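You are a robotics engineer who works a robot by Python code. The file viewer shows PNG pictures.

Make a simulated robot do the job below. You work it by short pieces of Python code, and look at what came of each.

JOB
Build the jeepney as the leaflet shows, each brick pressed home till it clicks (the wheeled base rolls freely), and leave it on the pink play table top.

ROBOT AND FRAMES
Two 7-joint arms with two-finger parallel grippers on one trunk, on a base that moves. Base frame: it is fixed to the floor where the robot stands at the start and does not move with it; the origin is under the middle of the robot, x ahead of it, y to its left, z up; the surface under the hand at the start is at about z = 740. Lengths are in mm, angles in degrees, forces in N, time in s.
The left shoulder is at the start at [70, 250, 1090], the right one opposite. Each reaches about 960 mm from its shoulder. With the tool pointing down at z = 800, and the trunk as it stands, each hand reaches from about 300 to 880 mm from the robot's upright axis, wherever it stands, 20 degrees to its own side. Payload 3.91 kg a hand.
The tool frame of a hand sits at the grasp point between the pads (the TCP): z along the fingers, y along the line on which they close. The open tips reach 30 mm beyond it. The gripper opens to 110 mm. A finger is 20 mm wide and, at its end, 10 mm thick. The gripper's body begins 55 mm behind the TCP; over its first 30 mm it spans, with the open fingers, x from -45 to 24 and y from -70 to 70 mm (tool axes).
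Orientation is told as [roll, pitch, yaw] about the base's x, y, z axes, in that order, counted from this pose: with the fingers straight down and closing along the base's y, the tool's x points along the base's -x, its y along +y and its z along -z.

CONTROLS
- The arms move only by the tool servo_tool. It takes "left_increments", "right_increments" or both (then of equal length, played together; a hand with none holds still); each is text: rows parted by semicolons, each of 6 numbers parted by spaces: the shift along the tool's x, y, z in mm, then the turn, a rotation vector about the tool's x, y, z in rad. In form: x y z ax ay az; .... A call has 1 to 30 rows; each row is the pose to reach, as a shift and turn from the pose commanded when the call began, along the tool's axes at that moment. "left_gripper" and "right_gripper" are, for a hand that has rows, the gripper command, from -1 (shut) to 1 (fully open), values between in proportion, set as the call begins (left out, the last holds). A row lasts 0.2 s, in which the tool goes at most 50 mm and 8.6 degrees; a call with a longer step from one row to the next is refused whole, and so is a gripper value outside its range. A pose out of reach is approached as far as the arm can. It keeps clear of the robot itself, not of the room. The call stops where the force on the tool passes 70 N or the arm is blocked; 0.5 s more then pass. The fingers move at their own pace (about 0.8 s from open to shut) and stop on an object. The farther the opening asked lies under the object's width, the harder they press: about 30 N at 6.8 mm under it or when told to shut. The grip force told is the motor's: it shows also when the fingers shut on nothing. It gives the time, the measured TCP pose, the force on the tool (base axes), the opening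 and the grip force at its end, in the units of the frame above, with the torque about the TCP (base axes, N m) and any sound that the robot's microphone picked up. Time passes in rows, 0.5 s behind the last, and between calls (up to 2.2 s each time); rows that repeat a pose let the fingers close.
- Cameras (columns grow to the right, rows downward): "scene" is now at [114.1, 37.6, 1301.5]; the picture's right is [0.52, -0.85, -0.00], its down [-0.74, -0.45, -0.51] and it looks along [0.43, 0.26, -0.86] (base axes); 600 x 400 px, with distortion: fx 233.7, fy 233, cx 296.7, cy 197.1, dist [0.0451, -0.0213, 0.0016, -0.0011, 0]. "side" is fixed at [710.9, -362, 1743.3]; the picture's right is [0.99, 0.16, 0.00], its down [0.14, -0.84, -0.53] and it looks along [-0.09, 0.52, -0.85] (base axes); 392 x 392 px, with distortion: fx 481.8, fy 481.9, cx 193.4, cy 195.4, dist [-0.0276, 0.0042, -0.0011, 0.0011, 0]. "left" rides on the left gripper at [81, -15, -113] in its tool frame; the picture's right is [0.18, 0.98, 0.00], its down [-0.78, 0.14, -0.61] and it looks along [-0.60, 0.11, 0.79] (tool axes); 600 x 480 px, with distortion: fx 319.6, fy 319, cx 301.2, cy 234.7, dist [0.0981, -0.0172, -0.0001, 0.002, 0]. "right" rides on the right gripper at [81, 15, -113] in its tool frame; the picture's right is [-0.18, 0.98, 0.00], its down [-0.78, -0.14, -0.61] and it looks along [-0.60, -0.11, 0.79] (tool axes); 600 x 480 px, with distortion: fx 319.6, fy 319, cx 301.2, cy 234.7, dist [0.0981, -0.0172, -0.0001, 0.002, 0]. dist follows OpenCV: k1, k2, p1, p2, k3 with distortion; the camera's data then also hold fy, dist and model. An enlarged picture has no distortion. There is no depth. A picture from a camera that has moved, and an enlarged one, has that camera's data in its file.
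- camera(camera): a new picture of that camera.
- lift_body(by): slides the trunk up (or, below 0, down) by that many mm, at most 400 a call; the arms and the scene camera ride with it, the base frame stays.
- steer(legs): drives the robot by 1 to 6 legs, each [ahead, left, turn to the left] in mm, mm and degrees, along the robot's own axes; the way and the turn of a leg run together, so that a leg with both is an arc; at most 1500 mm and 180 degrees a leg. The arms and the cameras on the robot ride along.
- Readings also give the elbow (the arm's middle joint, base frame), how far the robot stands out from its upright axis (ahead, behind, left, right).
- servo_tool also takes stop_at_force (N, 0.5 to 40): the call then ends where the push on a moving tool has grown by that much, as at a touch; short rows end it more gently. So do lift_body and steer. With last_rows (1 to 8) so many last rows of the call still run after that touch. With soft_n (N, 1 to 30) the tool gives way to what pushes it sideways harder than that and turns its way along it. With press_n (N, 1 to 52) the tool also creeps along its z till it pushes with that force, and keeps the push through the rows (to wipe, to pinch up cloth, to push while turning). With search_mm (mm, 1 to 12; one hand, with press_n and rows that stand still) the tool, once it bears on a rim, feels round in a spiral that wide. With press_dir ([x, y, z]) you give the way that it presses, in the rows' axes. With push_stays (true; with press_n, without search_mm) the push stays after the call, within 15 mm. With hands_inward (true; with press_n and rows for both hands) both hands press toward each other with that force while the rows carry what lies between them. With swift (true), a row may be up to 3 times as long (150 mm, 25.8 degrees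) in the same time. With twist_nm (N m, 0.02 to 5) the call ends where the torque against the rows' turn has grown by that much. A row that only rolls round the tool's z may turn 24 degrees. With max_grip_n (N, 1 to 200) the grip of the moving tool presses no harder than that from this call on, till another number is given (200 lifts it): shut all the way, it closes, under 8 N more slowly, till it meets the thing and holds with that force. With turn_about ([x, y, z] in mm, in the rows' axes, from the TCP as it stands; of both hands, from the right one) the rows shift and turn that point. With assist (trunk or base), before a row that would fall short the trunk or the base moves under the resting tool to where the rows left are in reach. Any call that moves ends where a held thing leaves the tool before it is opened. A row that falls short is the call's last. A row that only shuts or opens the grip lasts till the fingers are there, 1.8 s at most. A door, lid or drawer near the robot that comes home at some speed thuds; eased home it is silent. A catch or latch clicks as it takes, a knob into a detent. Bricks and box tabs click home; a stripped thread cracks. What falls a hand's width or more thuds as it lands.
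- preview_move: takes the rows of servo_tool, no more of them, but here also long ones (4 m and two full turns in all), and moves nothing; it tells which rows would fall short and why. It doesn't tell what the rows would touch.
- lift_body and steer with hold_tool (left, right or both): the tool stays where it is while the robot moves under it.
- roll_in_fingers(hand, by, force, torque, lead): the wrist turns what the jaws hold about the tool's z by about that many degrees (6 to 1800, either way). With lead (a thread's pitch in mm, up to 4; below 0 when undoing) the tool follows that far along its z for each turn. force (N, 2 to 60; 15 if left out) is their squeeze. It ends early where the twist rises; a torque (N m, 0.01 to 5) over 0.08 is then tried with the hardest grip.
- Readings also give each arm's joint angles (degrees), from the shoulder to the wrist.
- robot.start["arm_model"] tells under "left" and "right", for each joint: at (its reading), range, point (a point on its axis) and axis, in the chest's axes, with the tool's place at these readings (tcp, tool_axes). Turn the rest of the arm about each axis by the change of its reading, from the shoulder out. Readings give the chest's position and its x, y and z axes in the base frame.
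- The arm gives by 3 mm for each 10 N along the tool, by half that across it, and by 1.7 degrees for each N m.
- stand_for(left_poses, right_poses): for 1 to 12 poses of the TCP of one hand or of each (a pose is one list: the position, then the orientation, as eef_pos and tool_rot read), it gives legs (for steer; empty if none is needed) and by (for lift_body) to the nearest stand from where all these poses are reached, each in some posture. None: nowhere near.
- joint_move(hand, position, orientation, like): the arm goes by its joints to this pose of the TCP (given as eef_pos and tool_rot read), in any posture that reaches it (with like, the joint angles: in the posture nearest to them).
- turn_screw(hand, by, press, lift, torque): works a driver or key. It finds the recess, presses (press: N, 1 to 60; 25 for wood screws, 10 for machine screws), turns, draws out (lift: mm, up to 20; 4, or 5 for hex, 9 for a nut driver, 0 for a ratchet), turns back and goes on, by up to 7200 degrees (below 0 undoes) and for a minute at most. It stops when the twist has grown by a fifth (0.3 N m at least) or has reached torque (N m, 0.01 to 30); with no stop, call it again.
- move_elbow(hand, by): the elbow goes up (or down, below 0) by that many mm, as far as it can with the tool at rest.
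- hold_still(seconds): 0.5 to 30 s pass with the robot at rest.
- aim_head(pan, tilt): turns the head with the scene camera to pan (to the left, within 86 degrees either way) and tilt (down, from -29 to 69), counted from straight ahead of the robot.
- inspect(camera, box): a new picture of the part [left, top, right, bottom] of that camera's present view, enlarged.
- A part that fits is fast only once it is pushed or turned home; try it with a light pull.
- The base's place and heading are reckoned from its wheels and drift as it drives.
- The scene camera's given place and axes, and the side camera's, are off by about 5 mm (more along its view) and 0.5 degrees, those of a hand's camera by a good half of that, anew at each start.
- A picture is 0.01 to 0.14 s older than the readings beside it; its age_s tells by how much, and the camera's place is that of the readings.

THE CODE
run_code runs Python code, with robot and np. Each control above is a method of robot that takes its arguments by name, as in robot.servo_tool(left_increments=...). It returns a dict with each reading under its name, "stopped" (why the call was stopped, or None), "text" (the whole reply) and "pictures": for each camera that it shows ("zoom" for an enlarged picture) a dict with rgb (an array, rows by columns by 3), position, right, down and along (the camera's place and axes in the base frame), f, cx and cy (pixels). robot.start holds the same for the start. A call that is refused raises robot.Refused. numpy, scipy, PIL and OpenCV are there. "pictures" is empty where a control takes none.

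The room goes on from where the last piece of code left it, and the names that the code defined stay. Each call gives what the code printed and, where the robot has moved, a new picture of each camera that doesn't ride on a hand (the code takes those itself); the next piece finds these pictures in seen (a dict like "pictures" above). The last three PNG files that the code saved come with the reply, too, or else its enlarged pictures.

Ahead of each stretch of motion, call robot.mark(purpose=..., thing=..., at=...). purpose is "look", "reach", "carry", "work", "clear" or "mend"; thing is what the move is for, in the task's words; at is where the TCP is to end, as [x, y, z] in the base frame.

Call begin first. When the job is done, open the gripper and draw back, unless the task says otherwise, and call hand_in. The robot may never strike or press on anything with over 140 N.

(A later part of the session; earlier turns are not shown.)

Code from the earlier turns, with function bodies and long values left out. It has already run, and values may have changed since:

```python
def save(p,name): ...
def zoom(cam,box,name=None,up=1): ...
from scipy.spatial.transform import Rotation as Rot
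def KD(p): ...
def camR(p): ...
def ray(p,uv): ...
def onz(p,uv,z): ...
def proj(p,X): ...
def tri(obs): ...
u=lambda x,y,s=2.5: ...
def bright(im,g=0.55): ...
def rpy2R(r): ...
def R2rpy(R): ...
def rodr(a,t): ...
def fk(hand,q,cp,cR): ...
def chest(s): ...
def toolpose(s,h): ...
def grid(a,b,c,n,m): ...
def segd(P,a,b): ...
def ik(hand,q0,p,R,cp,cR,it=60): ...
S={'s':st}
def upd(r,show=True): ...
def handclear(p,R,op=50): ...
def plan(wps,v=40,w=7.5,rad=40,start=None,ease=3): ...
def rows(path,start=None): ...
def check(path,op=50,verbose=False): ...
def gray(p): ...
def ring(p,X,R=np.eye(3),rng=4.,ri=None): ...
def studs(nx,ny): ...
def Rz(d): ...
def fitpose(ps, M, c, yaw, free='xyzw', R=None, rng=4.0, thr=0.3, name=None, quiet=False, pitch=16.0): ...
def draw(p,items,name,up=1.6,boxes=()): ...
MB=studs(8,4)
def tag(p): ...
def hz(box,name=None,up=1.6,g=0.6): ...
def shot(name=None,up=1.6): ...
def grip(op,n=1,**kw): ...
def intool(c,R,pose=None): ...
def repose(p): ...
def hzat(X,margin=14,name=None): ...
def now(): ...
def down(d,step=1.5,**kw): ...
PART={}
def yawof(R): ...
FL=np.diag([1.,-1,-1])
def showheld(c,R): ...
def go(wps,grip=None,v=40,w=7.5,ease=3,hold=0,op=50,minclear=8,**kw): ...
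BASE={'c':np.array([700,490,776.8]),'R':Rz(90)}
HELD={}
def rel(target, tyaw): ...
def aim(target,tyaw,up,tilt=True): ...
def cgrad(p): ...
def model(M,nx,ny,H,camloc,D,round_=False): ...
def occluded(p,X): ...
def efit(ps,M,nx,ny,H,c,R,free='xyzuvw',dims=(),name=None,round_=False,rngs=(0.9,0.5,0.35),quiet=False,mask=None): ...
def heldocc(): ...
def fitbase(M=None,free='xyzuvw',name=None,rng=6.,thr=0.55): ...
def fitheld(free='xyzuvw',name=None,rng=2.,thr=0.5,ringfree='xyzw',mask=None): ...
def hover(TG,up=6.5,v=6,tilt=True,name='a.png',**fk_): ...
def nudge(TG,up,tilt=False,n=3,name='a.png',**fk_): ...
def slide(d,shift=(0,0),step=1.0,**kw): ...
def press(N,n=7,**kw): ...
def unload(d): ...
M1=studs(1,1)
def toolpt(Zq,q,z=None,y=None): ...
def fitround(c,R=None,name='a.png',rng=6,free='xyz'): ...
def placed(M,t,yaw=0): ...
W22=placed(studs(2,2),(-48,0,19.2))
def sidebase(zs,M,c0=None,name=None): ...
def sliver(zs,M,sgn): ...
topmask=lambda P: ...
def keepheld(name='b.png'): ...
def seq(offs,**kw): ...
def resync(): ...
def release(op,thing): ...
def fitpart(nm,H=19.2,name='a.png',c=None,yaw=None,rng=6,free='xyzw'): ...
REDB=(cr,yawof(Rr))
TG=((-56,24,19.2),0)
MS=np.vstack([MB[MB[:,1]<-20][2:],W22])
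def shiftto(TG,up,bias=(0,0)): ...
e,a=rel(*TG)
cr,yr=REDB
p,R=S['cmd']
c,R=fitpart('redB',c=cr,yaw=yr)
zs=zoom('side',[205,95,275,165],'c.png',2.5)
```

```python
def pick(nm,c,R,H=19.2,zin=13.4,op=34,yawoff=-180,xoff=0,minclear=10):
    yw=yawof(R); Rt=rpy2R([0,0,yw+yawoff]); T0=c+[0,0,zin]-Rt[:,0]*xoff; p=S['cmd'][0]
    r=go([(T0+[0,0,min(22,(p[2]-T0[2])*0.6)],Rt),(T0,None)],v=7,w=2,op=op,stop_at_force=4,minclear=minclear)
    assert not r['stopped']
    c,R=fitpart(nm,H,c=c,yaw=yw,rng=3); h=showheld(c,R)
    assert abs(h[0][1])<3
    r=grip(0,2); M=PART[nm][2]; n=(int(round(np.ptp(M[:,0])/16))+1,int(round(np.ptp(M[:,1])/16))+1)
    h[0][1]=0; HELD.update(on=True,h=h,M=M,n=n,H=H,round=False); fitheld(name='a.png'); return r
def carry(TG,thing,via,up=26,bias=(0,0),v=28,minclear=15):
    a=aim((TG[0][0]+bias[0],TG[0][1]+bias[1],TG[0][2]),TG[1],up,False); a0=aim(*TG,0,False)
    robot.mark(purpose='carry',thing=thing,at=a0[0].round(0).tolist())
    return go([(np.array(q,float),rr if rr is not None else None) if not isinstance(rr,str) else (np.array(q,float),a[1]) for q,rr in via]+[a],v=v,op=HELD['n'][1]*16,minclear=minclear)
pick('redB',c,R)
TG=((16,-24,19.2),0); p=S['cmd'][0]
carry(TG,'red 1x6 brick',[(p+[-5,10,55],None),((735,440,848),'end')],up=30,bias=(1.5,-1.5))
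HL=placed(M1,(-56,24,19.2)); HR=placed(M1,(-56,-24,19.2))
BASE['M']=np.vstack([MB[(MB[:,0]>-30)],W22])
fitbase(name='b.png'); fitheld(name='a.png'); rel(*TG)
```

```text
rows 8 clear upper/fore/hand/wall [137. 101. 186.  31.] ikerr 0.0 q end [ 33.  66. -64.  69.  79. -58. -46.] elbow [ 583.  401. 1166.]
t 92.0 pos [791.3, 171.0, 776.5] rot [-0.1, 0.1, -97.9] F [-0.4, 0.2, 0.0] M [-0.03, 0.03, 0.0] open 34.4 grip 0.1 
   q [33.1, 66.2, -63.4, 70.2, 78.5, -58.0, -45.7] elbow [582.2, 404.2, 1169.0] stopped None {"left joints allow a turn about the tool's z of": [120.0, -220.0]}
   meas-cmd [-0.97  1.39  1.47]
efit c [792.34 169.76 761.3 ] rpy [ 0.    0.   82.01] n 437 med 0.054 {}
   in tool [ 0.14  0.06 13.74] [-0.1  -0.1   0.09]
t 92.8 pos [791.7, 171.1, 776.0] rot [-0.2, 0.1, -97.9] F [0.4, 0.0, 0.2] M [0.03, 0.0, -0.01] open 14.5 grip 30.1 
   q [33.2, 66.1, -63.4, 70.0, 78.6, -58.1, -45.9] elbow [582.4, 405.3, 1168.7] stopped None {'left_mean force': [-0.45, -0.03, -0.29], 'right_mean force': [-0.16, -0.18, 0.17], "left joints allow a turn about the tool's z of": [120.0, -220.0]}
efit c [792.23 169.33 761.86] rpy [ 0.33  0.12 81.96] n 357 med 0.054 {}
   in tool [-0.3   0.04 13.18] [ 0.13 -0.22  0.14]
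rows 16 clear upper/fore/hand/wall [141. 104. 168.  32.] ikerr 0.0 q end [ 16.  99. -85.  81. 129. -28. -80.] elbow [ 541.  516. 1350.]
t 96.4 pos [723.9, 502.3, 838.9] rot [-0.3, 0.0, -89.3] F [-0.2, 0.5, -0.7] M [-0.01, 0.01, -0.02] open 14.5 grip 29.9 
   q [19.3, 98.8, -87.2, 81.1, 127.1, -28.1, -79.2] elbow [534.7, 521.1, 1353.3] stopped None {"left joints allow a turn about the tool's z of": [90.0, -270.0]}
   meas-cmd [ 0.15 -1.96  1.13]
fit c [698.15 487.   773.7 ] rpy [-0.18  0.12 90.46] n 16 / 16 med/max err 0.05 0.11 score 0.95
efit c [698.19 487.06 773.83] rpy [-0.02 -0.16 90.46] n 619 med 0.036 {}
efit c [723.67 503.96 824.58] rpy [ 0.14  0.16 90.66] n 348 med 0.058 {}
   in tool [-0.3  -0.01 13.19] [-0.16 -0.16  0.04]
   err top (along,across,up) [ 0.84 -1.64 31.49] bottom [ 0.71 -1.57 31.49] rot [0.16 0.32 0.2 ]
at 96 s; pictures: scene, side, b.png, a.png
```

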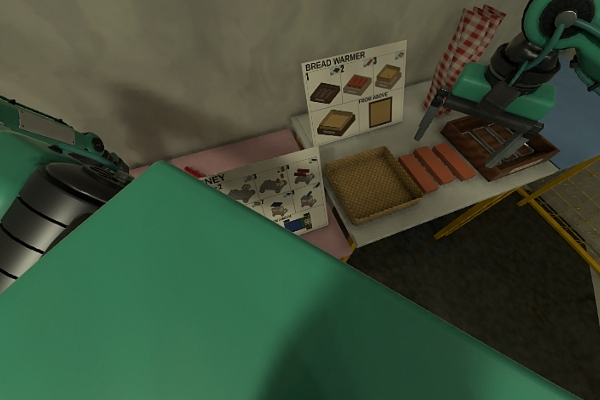

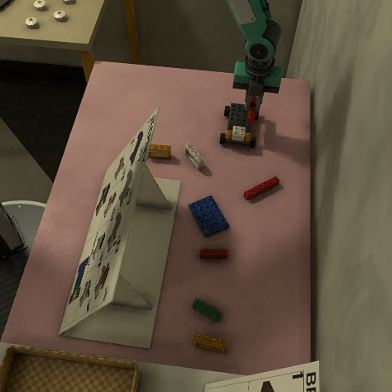

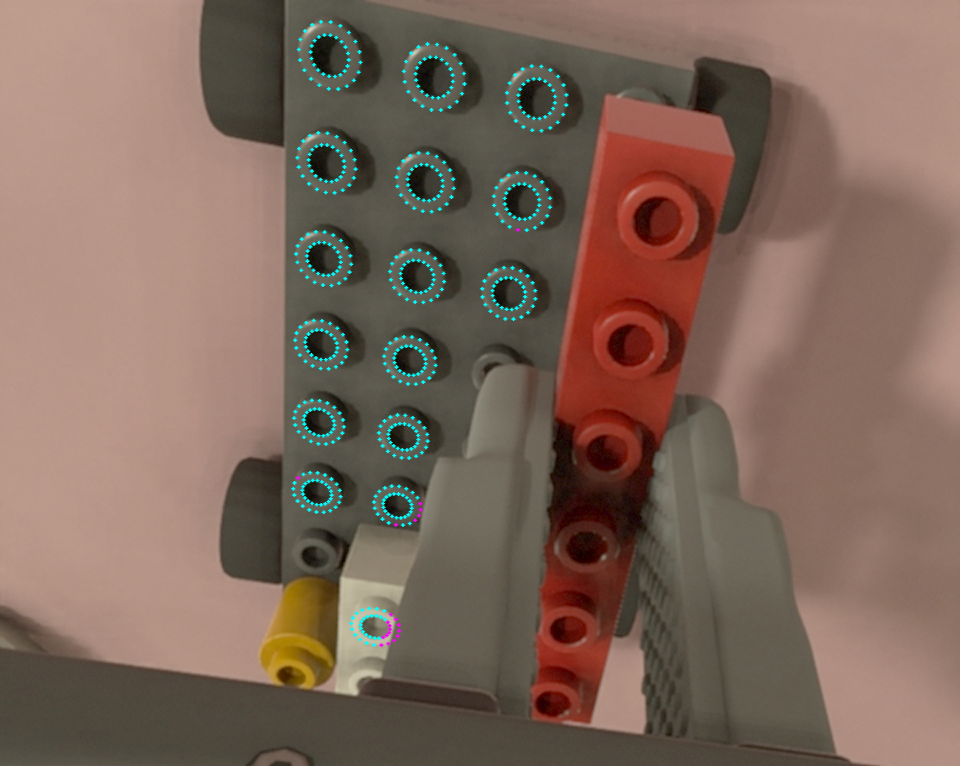

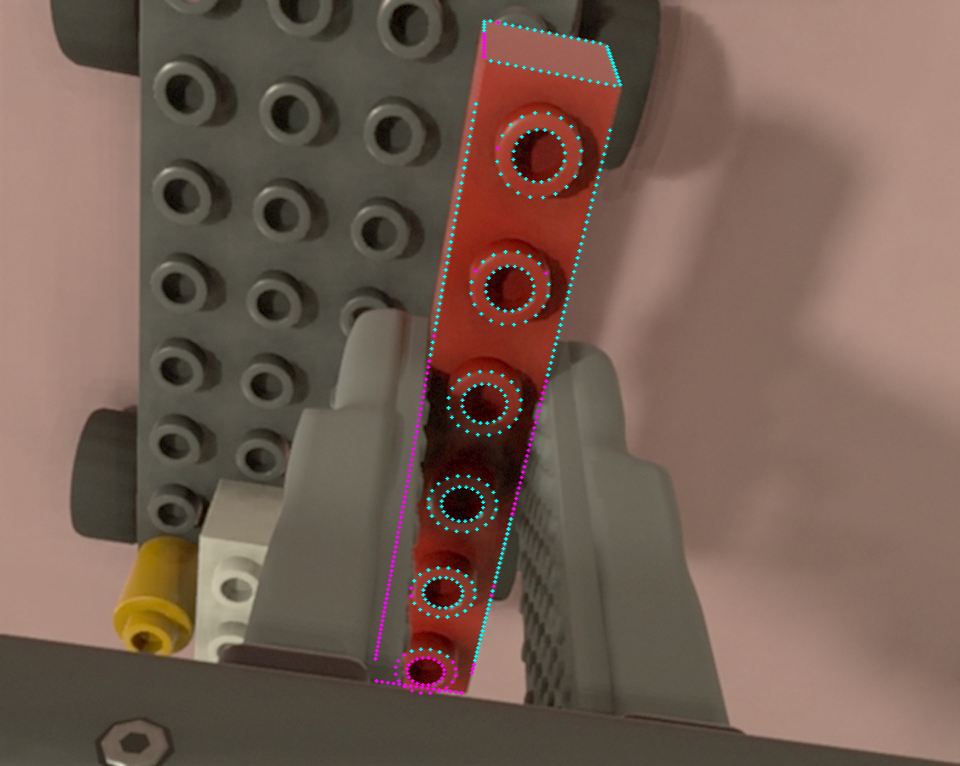

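```python
def look(TG,**k):
    fitbase(rng=3,name='b.png'); fitheld(name='a.png',**k); return rel(*TG)
def lower(TG,bias=(0,0),up=6.2,tilt=False,**k):
    a=aim((TG[0][0]+bias[0],TG[0][1]+bias[1],TG[0][2]),TG[1],up,tilt); p=S['cmd'][0]
    r=go([(np.array([a[0][0],a[0][1],p[2]-min(6,(p[2]-a[0][2])/2)]),a[1]),a],v=5,w=2,op=HELD['n'][1]*16,stop_at_force=3)
    assert not r['stopped']
    return look(TG,**k)
def fine(TG,up=5.3,**k):
    a=aim(*TG,up,False); p,R=S['cmd']; rv=Rot.from_matrix(a[1]@R.T).as_rotvec()
    path=[(p+(a[0]-p)*t,Rot.from_rotvec(rv*t).as_matrix()@R) for t in (0.5,1,1)]
    upd(robot.servo_tool(left_increments=rows(path,S['cmd']))); S['cmd']=path[-1]
    return look(TG,**k)
def enter(TG,e,a,thing,**k):
    robot.mark(purpose='work',thing=thing,at=aim(*TG,0,False)[0].round(0).tolist())
    eb=e+np.cross(np.radians(a*[0.5,0.5,0]),[0,0,-4.5-HELD['H']])
    sh=-(BASE['R']@np.array([eb[0],eb[1],0]))[:2]*0.8
    slide(e[2]+0.8,sh,step=0.7,stop_at_force=4); return look(TG,**k)
e,a=lower(TG,bias=(0.7,-0.7))
```

```text
rows 7 clear upper/fore/hand/wall [293. 213. 219.  90.] ikerr 0.0 q end [ 19.  95. -88.  77. 129. -27. -81.] elbow [ 544.  515. 1327.]
t 98.3 pos [722.1, 503.8, 813.8] rot [-0.3, 0.0, -89.3] F [0.1, 0.5, -0.1] M [0.0, 0.01, -0.01] open 14.5 grip 29.7 
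   q [18.9, 95.5, -88.3, 78.3, 128.2, -26.7, -80.3] elbow [542.9, 516.4, 1332.7] stopped None {"left joints allow a turn about the tool's z of": [90.0, -260.0]}
   meas-cmd [-0.72 -0.38  1.32]
fit c [698.75 486.48 774.05] rpy [ 0.53  0.33 90.46] n 15 / 15 med/max err 0.04 0.47 score 0.92
efit c [698.86 486.65 774.49] rpy [-0.02 -0.04 90.47] n 566 med 0.042 {}
efit c [722.83 503.78 799.1 ] rpy [-1.23  0.39 90.84] n 344 med 0.054 {}
   in tool [-0.41  0.07 13.38] [-1.53 -0.39 -0.13]
   err top (along,across,up) [ 0.95 -0.12  5.39] bottom [ 0.77 -0.62  5.39] rot [-1.21  0.43  0.37]
at 98 s; pictures: scene, side, b.png, a.png
```

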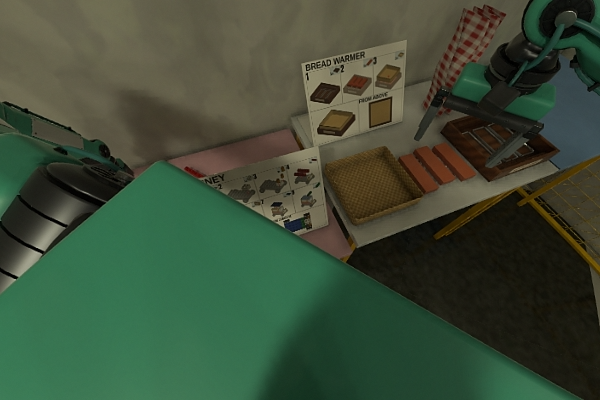

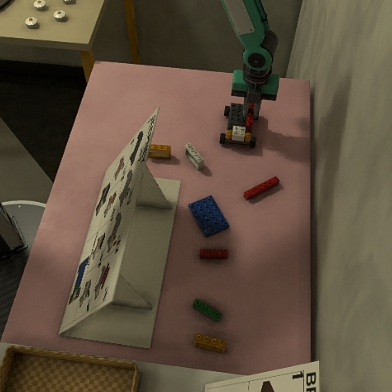

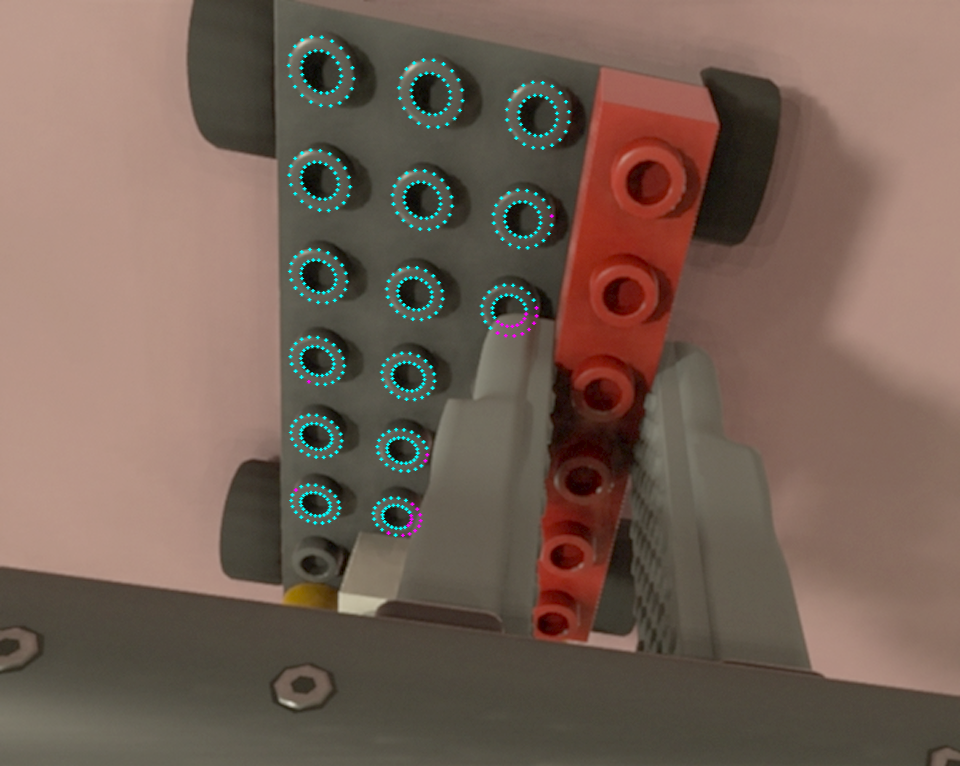

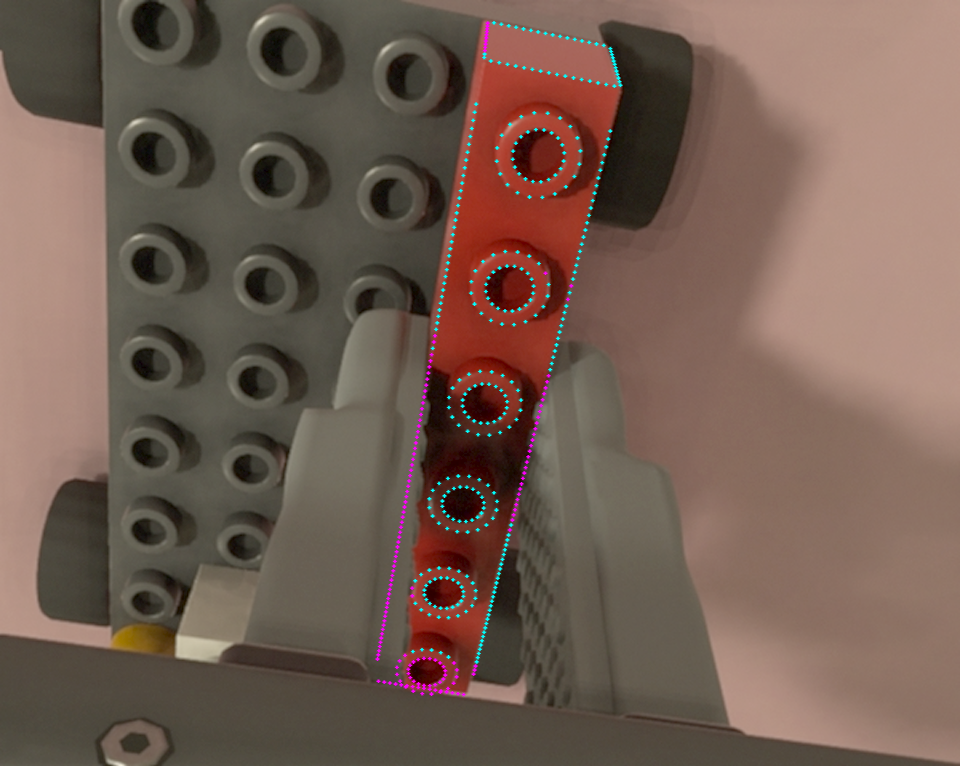

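```python
def sethold(pos,pitch=0,yaw=0,base=None):
    HELD['h']=(np.array(pos,float),Rot.from_euler('xyz',[0,pitch,yaw],degrees=True).as_matrix()@FL)
sethold((-0.3,0,13.2),-0.2,0.05); FK=dict(free='xyzvw')
fitheld(**FK); e,a=rel(*TG)
e,a=enter(TG,e,a,'red 1x6 brick',**FK)
if e[2]<3.4 and abs(e[0])<0.7 and abs(e[1])<0.7:
    r=press(30,7); look(TG,**FK)
zs=zoom('side',[205,95,275,165],'c.png',2.5)
```

```text
efit c [722.84 503.8  799.13] rpy [ 0.3   0.39 90.63] n 351 med 0.076 {}
   in tool [-0.38  0.08 13.35] [-0.   -0.39  0.07]
   err top (along,across,up) [ 0.97 -0.13  5.42] bottom [0.79 0.   5.42] rot [0.32 0.43 0.15]
t 100.4 pos [721.2, 504.4, 811.8] rot [-0.3, 0.1, -89.3] F [1.1, -0.6, 0.8] M [0.03, -0.01, -0.01] open 14.5 grip 29.7 
   q [18.8, 95.2, -88.4, 78.0, 128.4, -26.7, -80.4] elbow [542.7, 515.6, 1333.0] stopped stopped in row 8 (left hand): the force on the tool changed by as much as was asked; the commanded pose now lies on the row's line, as far along as the tool got {"left joints allow a turn about the tool's z of": [90.0, -260.0], 'stopped in row 8 (left hand)': "the force on the tool changed by as much as was asked; the commanded pose now lies on the row's line, as far along as the tool got"}
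   moved [-0.9  0.6 -2. ] []
fit c [698.78 486.8  774.45] rpy [ 0.38  0.07 90.79] n 14 / 14 med/max err 0.04 0.08 score 0.94
efit c [698.85 486.86 774.69] rpy [-0.1  -0.08 90.82] n 541 med 0.038 {}
efit c [722.78 503.21 797.31] rpy [ 0.3   0.06 90.84] n 346 med 0.067 {}
   in tool [-0.29  0.07 13.17] [ 0.   -0.16 -0.13]
   err top (along,across,up) [ 0.03 -0.19  3.35] bottom [-0.03 -0.03  3.35] rot [0.4  0.14 0.01]
t 102.2 pos [721.1, 503.9, 807.4] rot [-0.1, 0.0, -89.3] F [-3.7, 0.5, 29.7] M [-0.1, 0.13, -0.06] open 14.5 grip 30.3 
   q [18.8, 94.1, -88.6, 76.5, 129.6, -26.7, -81.7] elbow [545.4, 512.8, 1319.9] stopped None {'left_mean force': [-2.27, 0.11, 21.77], 'right_mean force': [-0.12, 0.0, 0.01], "left joints allow a turn about the tool's z of": [90.0, -250.0], 'heard': 'click'}
   moved [-0.1 -0.5 -4.4]
fit c [698.83 486.66 773.39] rpy [ 0.27  0.33 90.8 ] n 14 / 14 med/max err 0.04 0.12 score 0.95
efit c [698.92 486.82 773.73] rpy [-0.04  0.05 90.83] n 543 med 0.041 {}
efit c [722.84 503.06 792.81] rpy [ 0.1   0.3  90.67] n 349 med 0.079 {}
   in tool [-0.41  0.08 13.27] [-0.   -0.3   0.03]
   err top (along,across,up) [-0.11 -0.16 -0.12] bottom [-0.22 -0.1  -0.12] rot [ 0.14  0.25 -0.16]
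at 102 s; pictures: scene, side, b.png, a.png, c.png
```

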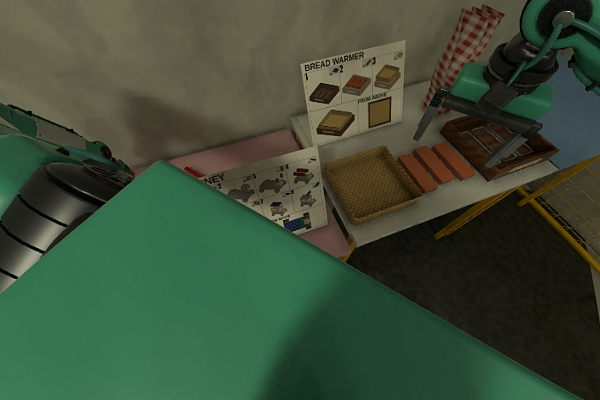

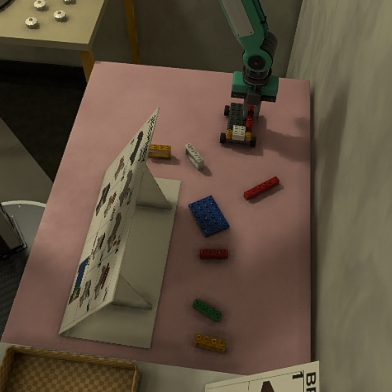

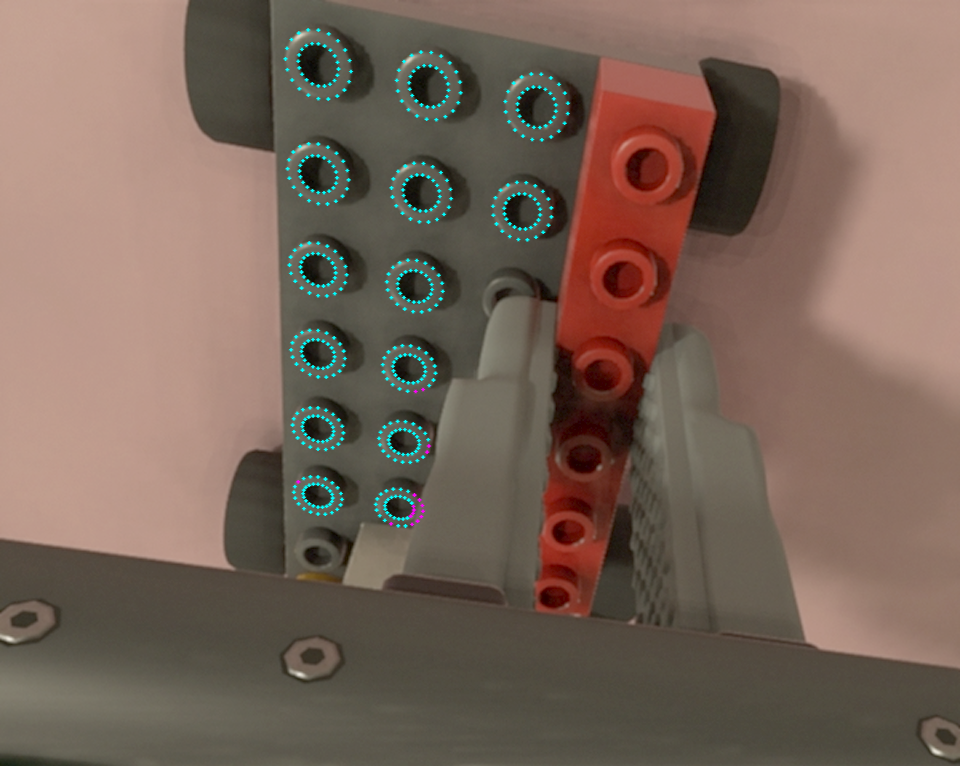

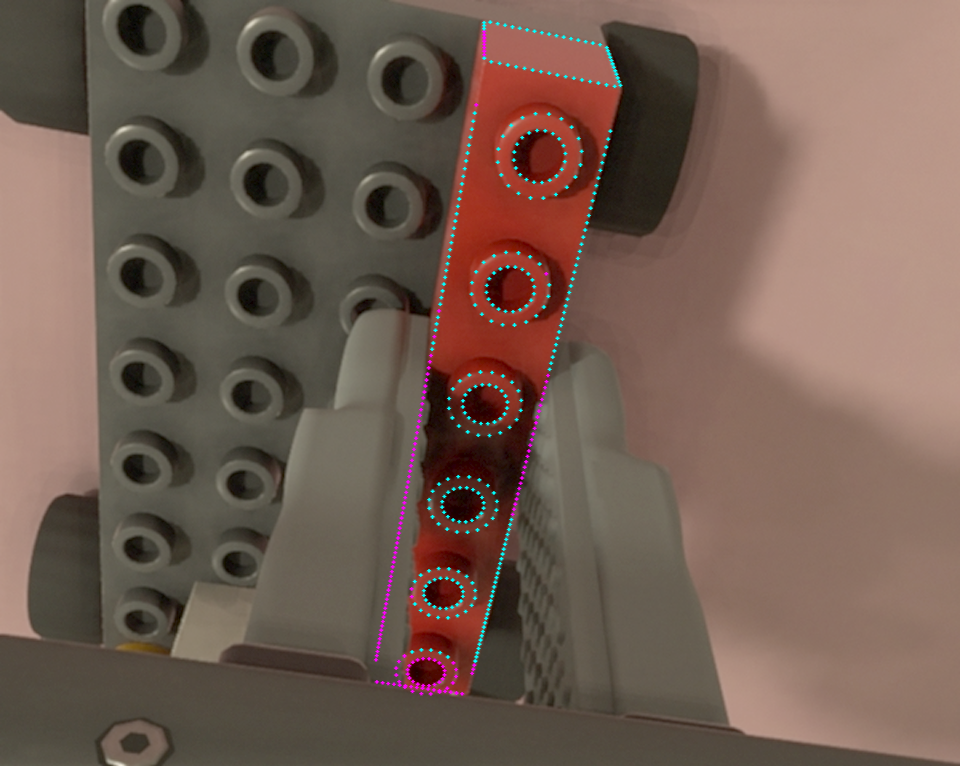

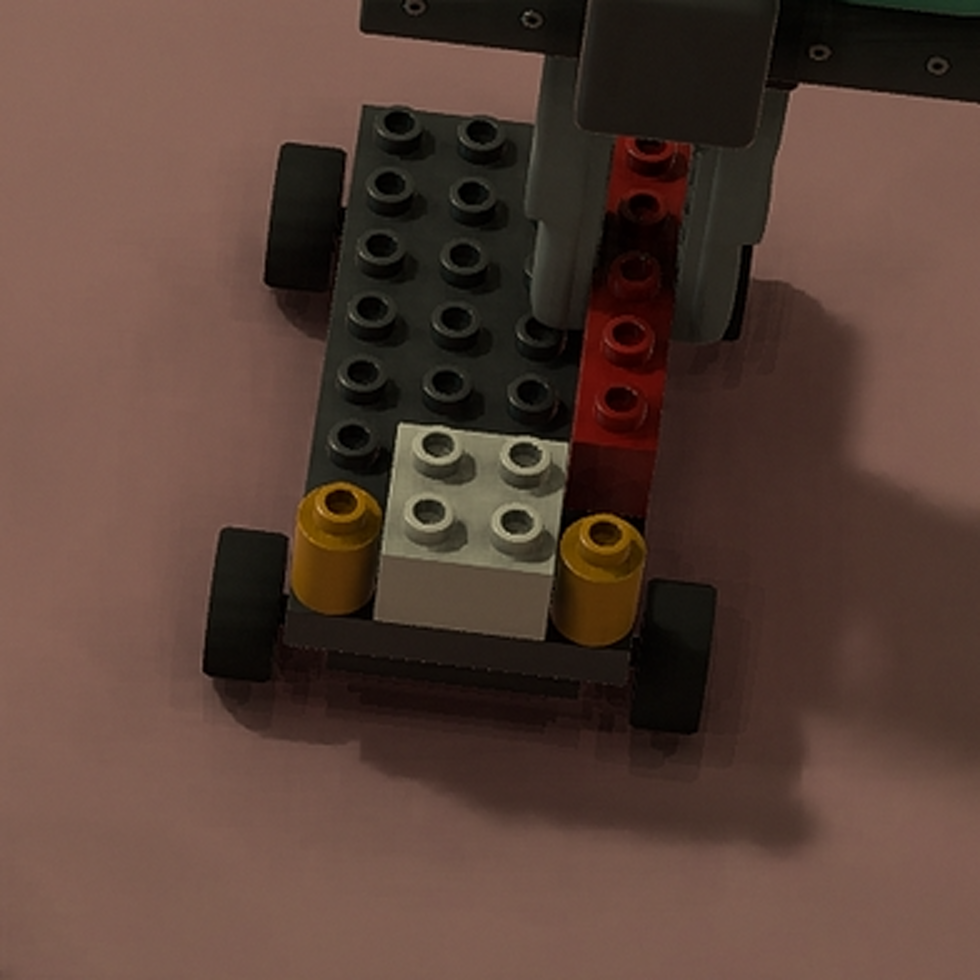

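```python
release(34,'red 1x6 brick')
c0,y0,_=PART['redA']; c=c0+[3,-2.3,-1.3]
robot.mark(purpose='reach',thing='second red 1x6 brick',at=[float(c[0]),float(c[1]),775])
p,R=S['cmd']
r=go([(p+[0,0,26],None)],v=8,op=34)
r=go([(p+[10,-30,38],None),((765,335,836),[0,0,y0-180+6]),((c[0],c[1],815),[0,0,y0-180])],v=28,op=34,minclear=10)
c,R=fitpart('redA',name='b.png')
pick('redA',c,R,minclear=5)
sethold((HELD['h'][0][0],0,HELD['h'][0][2]),-0.2,0.05); fitheld(name='a.png',**FK)
```

```text
t 103.1 pos [721.1, 503.7, 807.4] rot [-0.1, 0.0, -89.3] F [1.2, 0.1, 0.6] M [0.06, -0.07, -0.02] open 14.5 grip 30.0 
   q [18.6, 94.8, -88.4, 77.8, 128.5, -26.2, -80.5] elbow [544.0, 514.2, 1323.9] stopped None {"left joints allow a turn about the tool's z of": [90.0, -250.0]}
t 103.6 pos [721.8, 502.7, 807.5] rot [-0.2, 0.0, -89.3] F [-0.2, -0.1, -0.2] M [0.01, 0.04, 0.01] open 34.8 grip 0.0 
   q [18.6, 94.8, -88.3, 77.8, 128.2, -26.2, -80.2] elbow [544.0, 514.2, 1323.9] stopped None {'left_mean force': [0.48, -0.01, 0.42], 'right_mean force': [0.14, 0.09, 0.4], "left joints allow a turn about the tool's z of": [90.0, -250.0]}
   resync [ 0.32 -1.58  0.42]
rows 6 clear upper/fore/hand/wall [291. 210. 219.  91.] ikerr 0.0 q end [ 19.  97. -87.  80. 127. -28. -79.] elbow [ 539.  520. 1344.]
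t 105.2 pos [721.9, 502.5, 833.2] rot [-0.2, 0.0, -89.3] F [0.5, -0.4, 0.5] M [-0.02, 0.01, 0.0] open 34.8 grip 0.0 
   q [18.8, 98.2, -87.2, 80.9, 127.0, -27.5, -79.0] elbow [536.7, 517.3, 1348.2] stopped None {"left joints allow a turn about the tool's z of": [90.0, -270.0]}
   meas-cmd [-1.2  0.6  0.7]
rows 11 clear upper/fore/hand/wall [236. 147. 172.  21.] ikerr 0.0 q end [ 27.  82. -69.  79.  91. -48. -95.] elbow [ 566.  479. 1254.]
t 107.6 pos [772.6, 300.2, 815.2] rot [-0.1, -0.3, -140.3] F [-0.8, -0.4, -0.4] M [-0.02, -0.01, 0.02] open 34.8 grip 0.2 
   q [26.0, 83.5, -68.5, 80.3, 91.1, -47.4, -95.1] elbow [561.3, 479.7, 1260.0] stopped None {"left joints allow a turn about the tool's z of": [70.0, -260.0]}
   meas-cmd [-1.37  0.59  0.2 ]
efit c [774.48 298.82 761.71] rpy [ 0.    0.   39.93] n 475 med 0.072 {}
rows 8 clear upper/fore/hand/wall [210. 131. 181.  20.] ikerr 0.0 q end [ 25.  78. -69.  74.  90. -45. -97.] elbow [ 569.  465. 1225.]
t 109.8 pos [774.2, 300.4, 776.4] rot [-0.3, -0.3, -140.3] F [-0.4, 0.3, 0.1] M [0.02, -0.02, -0.02] open 34.8 grip 0.0 
   q [24.6, 78.8, -68.8, 74.8, 90.9, -45.4, -96.9] elbow [565.6, 468.8, 1229.4] stopped None {"left joints allow a turn about the tool's z of": [70.0, -260.0]}
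   meas-cmd [-0.28  1.58  1.29]
efit c [773.51 298.33 761.14] rpy [ 0.    0.   39.86] n 430 med 0.060 {}
   in tool [-0.99 -0.16 13.98] [-0.3   0.3  -0.16]
t 110.5 pos [774.0, 300.9, 775.2] rot [-0.2, -0.2, -139.7] F [0.2, 0.2, 0.1] M [0.01, 0.01, 0.0] open 14.5 grip 29.8 
   q [24.6, 78.7, -68.8, 74.6, 91.0, -45.4, -96.6] elbow [565.6, 469.1, 1225.6] stopped None {'left_mean force': [-0.06, 0.07, 0.16], 'right_mean force': [0.14, -0.56, -0.02], "left joints allow a turn about the tool's z of": [70.0, -260.0]}
efit c [773.2  297.69 761.76] rpy [-0.16  0.09 41.08] n 334 med 0.073 {}
   in tool [-1.66  0.08 13.36] [-0.37  0.11 -0.78]
efit c [773.21 297.68 761.79] rpy [ 0.21  0.06 41.01] n 338 med 0.078 {}
   in tool [-1.66  0.09 13.33] [ 0.    0.14 -0.71]
at 111 s; pictures: scene, side, b.png, a.png
```

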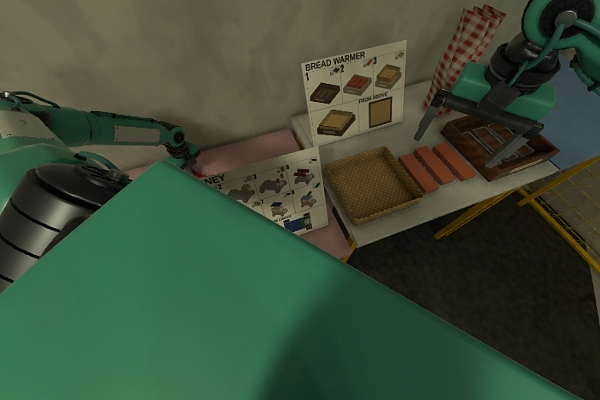

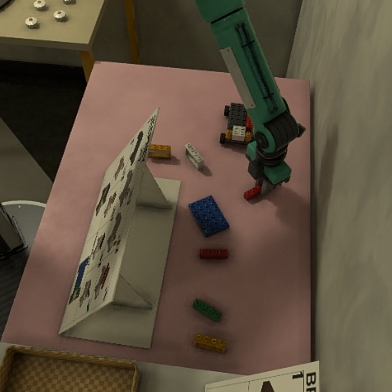

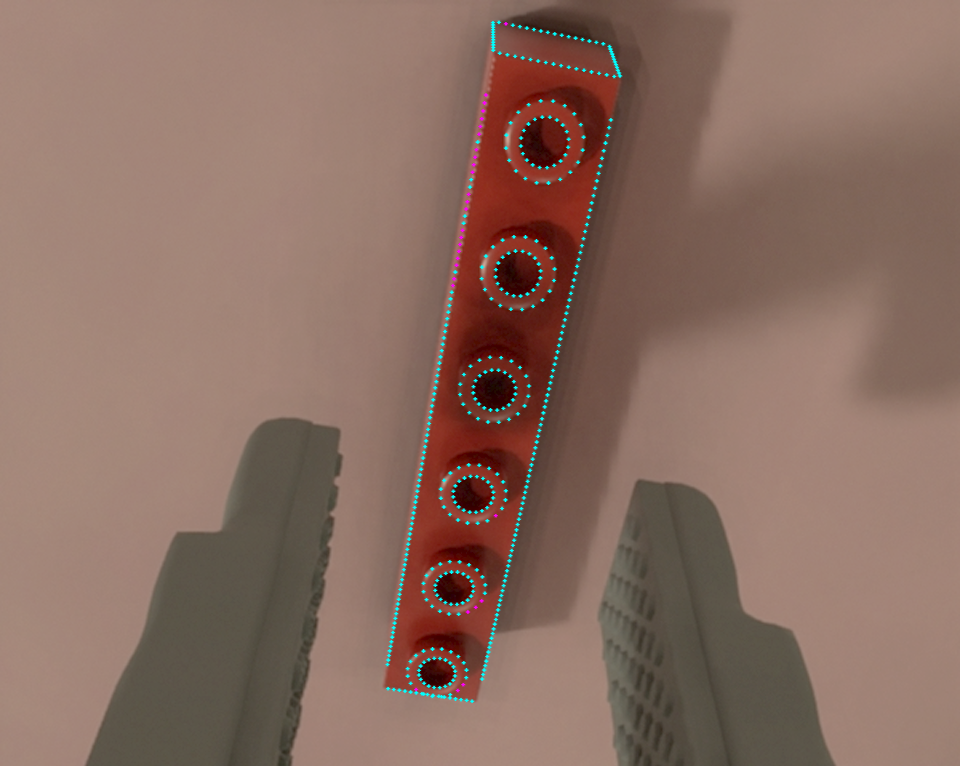

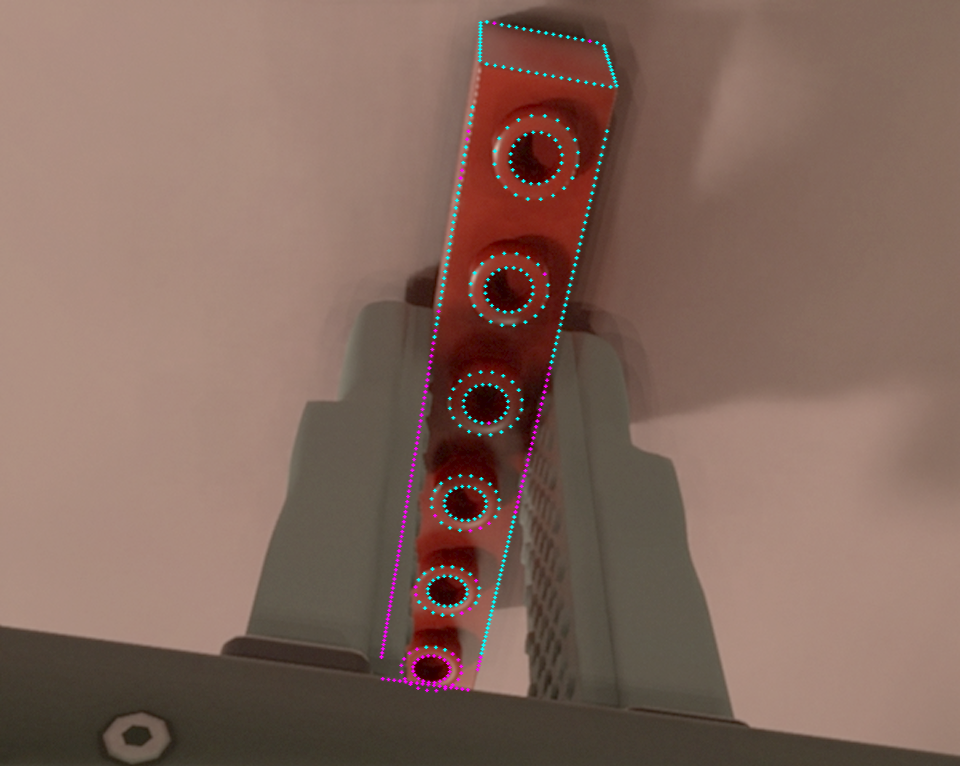

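```python
TG=((16,24,19.2),0); p=S['cmd'][0]
carry(TG,'second red 1x6 brick',[(p+[-8,6,62],None),((684,470,852),'end')],up=32,bias=(1.5,1.5))
RB_=placed(studs(6,1),(16,-24,19.2)); RA_=placed(studs(6,1),(16,24,19.2))
BASE['M']=np.vstack([MB[(MB[:,0]>-30)&(np.abs(MB[:,1])<10)],W22,RB_])
e,a=look(TG,**FK)
```

```text
rows 13 clear upper/fore/hand/wall [214. 133. 150.  21.] ikerr 0.0 q end [ 18. 101. -91.  89. 124. -21. -76.] elbow [ 532.  524. 1371.]
t 113.5 pos [673.0, 504.4, 841.0] rot [-0.1, -0.1, -90.3] F [0.4, -0.4, -0.5] M [0.0, 0.01, -0.02] open 14.5 grip 30.0 
   q [17.9, 102.2, -90.9, 90.1, 124.6, -20.6, -76.7] elbow [528.3, 521.7, 1376.8] stopped None {"left joints allow a turn about the tool's z of": [100.0, -280.0]}
   meas-cmd [-0.41  0.28  2.35]
fit c [697.74 485.88 774.04] rpy [ 0.24 -0.12 90.76] n 10 / 10 med/max err 0.06 0.43 score 0.92
efit c [697.88 485.77 773.84] rpy [ 0.15 -0.2  90.88] n 369 med 0.048 {}
efit c [673.44 502.44 825.33] rpy [ 0.1  -0.25 90.2 ] n 345 med 0.043 {}
   in tool [-1.66  0.06 13.33] [ 0.    0.35 -0.5 ]
   err top (along,across,up) [ 1.22  0.32 32.16] bottom [ 1.24  0.3  32.16] rot [-0.05 -0.05 -0.68]
at 114 s; pictures: scene, side, b.png, a.png
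```

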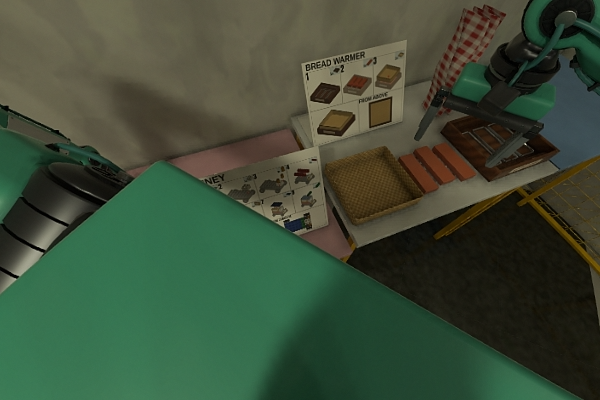

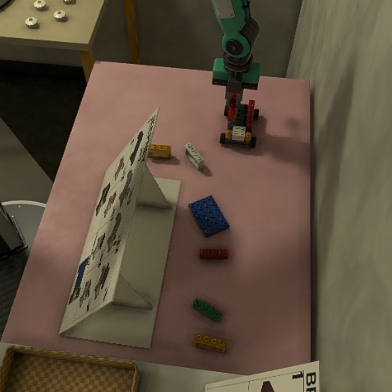

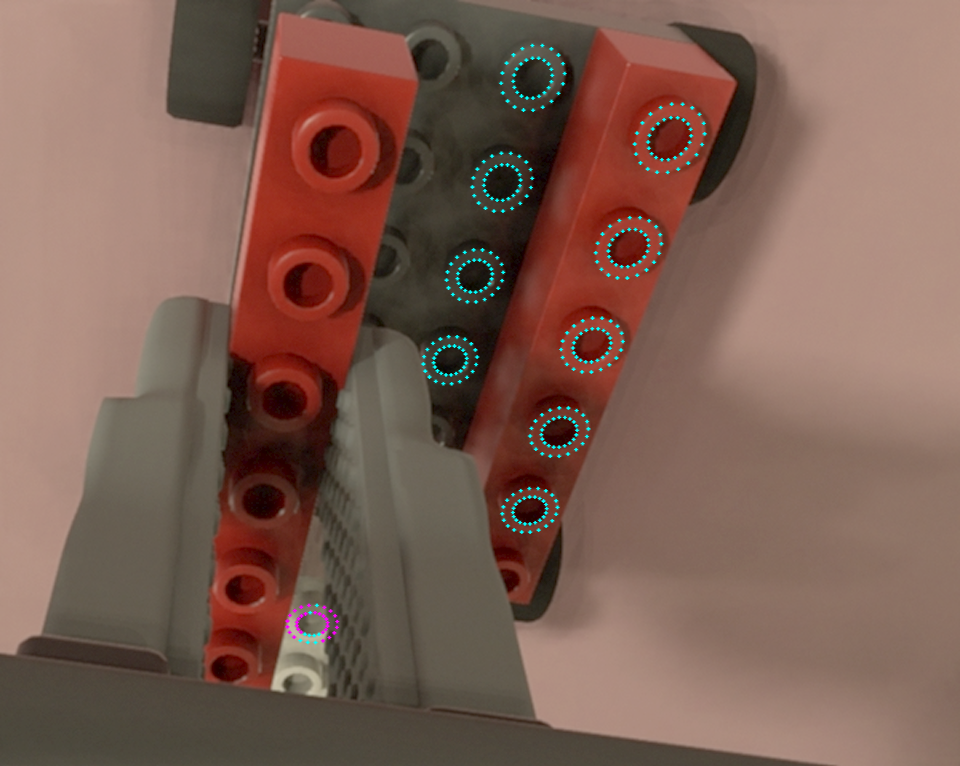

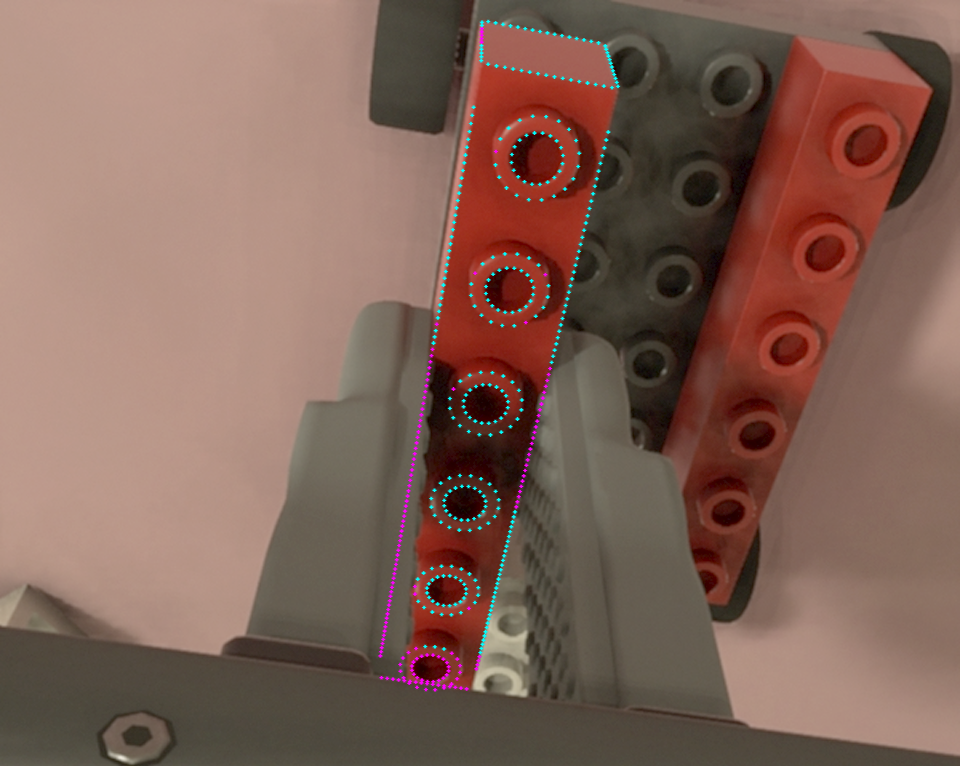

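```python
def seat(TG,thing,N,bias=(0,0),tol=1.3,pressk={},**k):
    e,a=lower(TG,bias=bias,**k); L=HELD['n'][0]*8
    if np.hypot(e[0],e[1])>tol or abs(np.radians(a[2]))*L>0.35:
        e,a=fine(TG,**k)
    if np.hypot(e[0],e[1])>tol+0.3: print('NOT ALIGNED'); return False
    e,a=enter(TG,e,a,thing,**k)
    if e[2]<3.6 and abs(e[0])<0.7 and abs(e[1])<0.7:
        r=press(N,7,**pressk); look(TG,**k); return 'heard' in r
    print('NOT ENTERED'); return False
BASE['M']=np.vstack([MB[(MB[:,0]>-30)&(np.abs(MB[:,1])<10)],RB_])
ok=seat(TG,'second red 1x6 brick',30,bias=(0.6,0.3),**FK); print(ok)
zs=zoom('side',[205,95,275,165],'c.png',2.5)
```

```text
rows 8 clear upper/fore/hand/wall [306. 192. 185. 140.] ikerr 0.0 q end [ 17.  98. -91.  87. 124. -20. -75.] elbow [ 538.  521. 1347.]
t 115.6 pos [671.9, 503.8, 814.3] rot [-0.3, -0.1, -89.2] F [0.2, -0.2, 0.2] M [0.0, -0.01, 0.01] open 14.5 grip 29.5 
   q [17.7, 98.7, -92.0, 87.2, 125.5, -19.4, -76.5] elbow [535.2, 520.8, 1348.8] stopped None {"left joints allow a turn about the tool's z of": [100.0, -270.0]}
   meas-cmd [-1.45  0.21  1.61]
fit c [699.41 485.06 773.7 ] rpy [ 0.1   0.13 90.83] n 10 / 10 med/max err 0.08 0.23 score 0.94
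efit c [699.37 485.18 773.84] rpy [ 0.02 -0.12 90.95] n 383 med 0.043 {}
efit c [673.44 501.85 799.29] rpy [ 0.3  -0.11 91.29] n 342 med 0.063 {}
   in tool [-1.72  0.13 13.4 ] [ 0.    0.21 -0.49]
   err top (along,across,up) [1.15 1.66 6.2 ] bottom [1.15 1.78 6.2 ] rot [0.29 0.01 0.34]
t 116.3 pos [674.1, 503.9, 814.2] rot [-0.4, -0.1, -89.8] F [-0.2, -0.5, 0.1] M [0.03, -0.01, 0.03] open 14.5 grip 30.1 
   q [17.8, 98.5, -91.8, 86.9, 125.3, -19.9, -76.9] elbow [537.9, 518.4, 1352.1] stopped None {"left joints allow a turn about the tool's z of": [100.0, -270.0]}
fit c [699.3  484.93 773.35] rpy [-0.07  0.2  90.69] n 10 / 10 med/max err 0.08 0.26 score 0.94
efit c [699.25 485.05 773.58] rpy [-0.04 -0.1  90.87] n 366 med 0.043 {}
efit c [675.03 500.79 798.47] rpy [ 0.4  -0.24 90.64] n 333 med 0.061 {}
   in tool [-1.65  0.08 13.31] [ 0.    0.34 -0.44]
   err top (along,across,up) [ 0.14 -0.04  5.68] bottom [0.2  0.14 5.68] rot [ 0.44 -0.15 -0.22]
t 118.4 pos [674.7, 503.9, 812.1] rot [-0.4, -0.1, -89.8] F [-0.7, -0.4, 0.5] M [-0.07, 0.04, -0.04] open 14.5 grip 30.6 
   q [17.9, 98.1, -91.9, 86.5, 125.4, -19.8, -76.9] elbow [534.6, 519.0, 1347.9] stopped stopped in row 8 (left hand): the force on the tool changed by as much as was asked; the commanded pose now lies on the row's line, as far along as the tool got {"left joints allow a turn about the tool's z of": [100.0, -270.0], 'stopped in row 8 (left hand)': "the force on the tool changed by as much as was asked; the commanded pose now lies on the row's line, as far along as the tool got"}
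   moved [ 0.6  0.  -2.1] []
fit c [699.1  485.17 773.91] rpy [-0.    0.08 90.63] n 10 / 10 med/max err 0.10 0.21 score 0.95
efit c [699.08 485.23 774.06] rpy [ 0.03 -0.06 90.72] n 373 med 0.040 {}
efit c [675.08 500.65 796.37] rpy [ 0.41 -0.27 90.6 ] n 336 med 0.054 {}
   in tool [-1.66  0.08 13.31] [ 0.    0.37 -0.4 ]
   err top (along,across,up) [-0.26 -0.19  3.08] bottom [-0.17 -0.03  3.08] rot [ 0.38 -0.21 -0.13]
t 120.1 pos [674.3, 502.8, 807.7] rot [-0.1, 0.0, -89.8] F [-2.7, 0.4, 30.4] M [-0.11, 0.13, 0.03] open 14.5 grip 29.9 
   q [18.0, 97.2, -92.3, 85.3, 126.4, -19.6, -77.8] elbow [538.1, 517.8, 1342.8] stopped None {'left_mean force': [-2.07, 0.02, 21.35], 'right_mean force': [0.06, -0.04, 0.14], "left joints allow a turn about the tool's z of": [100.0, -270.0], 'heard': 'click'}
   moved [-0.4 -1.1 -4.4]
fit c [699.17 485.14 772.93] rpy [-0.12  0.09 90.47] n 10 / 10 med/max err 0.10 0.18 score 0.94
efit c [699.15 485.16 773.08] rpy [ 0.04 -0.07 90.59] n 374 med 0.045 {}
efit c [675.22 500.67 791.94] rpy [ 0.1   0.12 90.52] n 336 med 0.058 {}
   in tool [-1.67  0.16 13.34] [ 0.   -0.12 -0.32]
   err top (along,across,up) [-0.23 -0.21 -0.37] bottom [-0.31 -0.18 -0.37] rot [ 0.07  0.19 -0.07]
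True
at 120 s; pictures: scene, side, b.png, a.png, c.png
```

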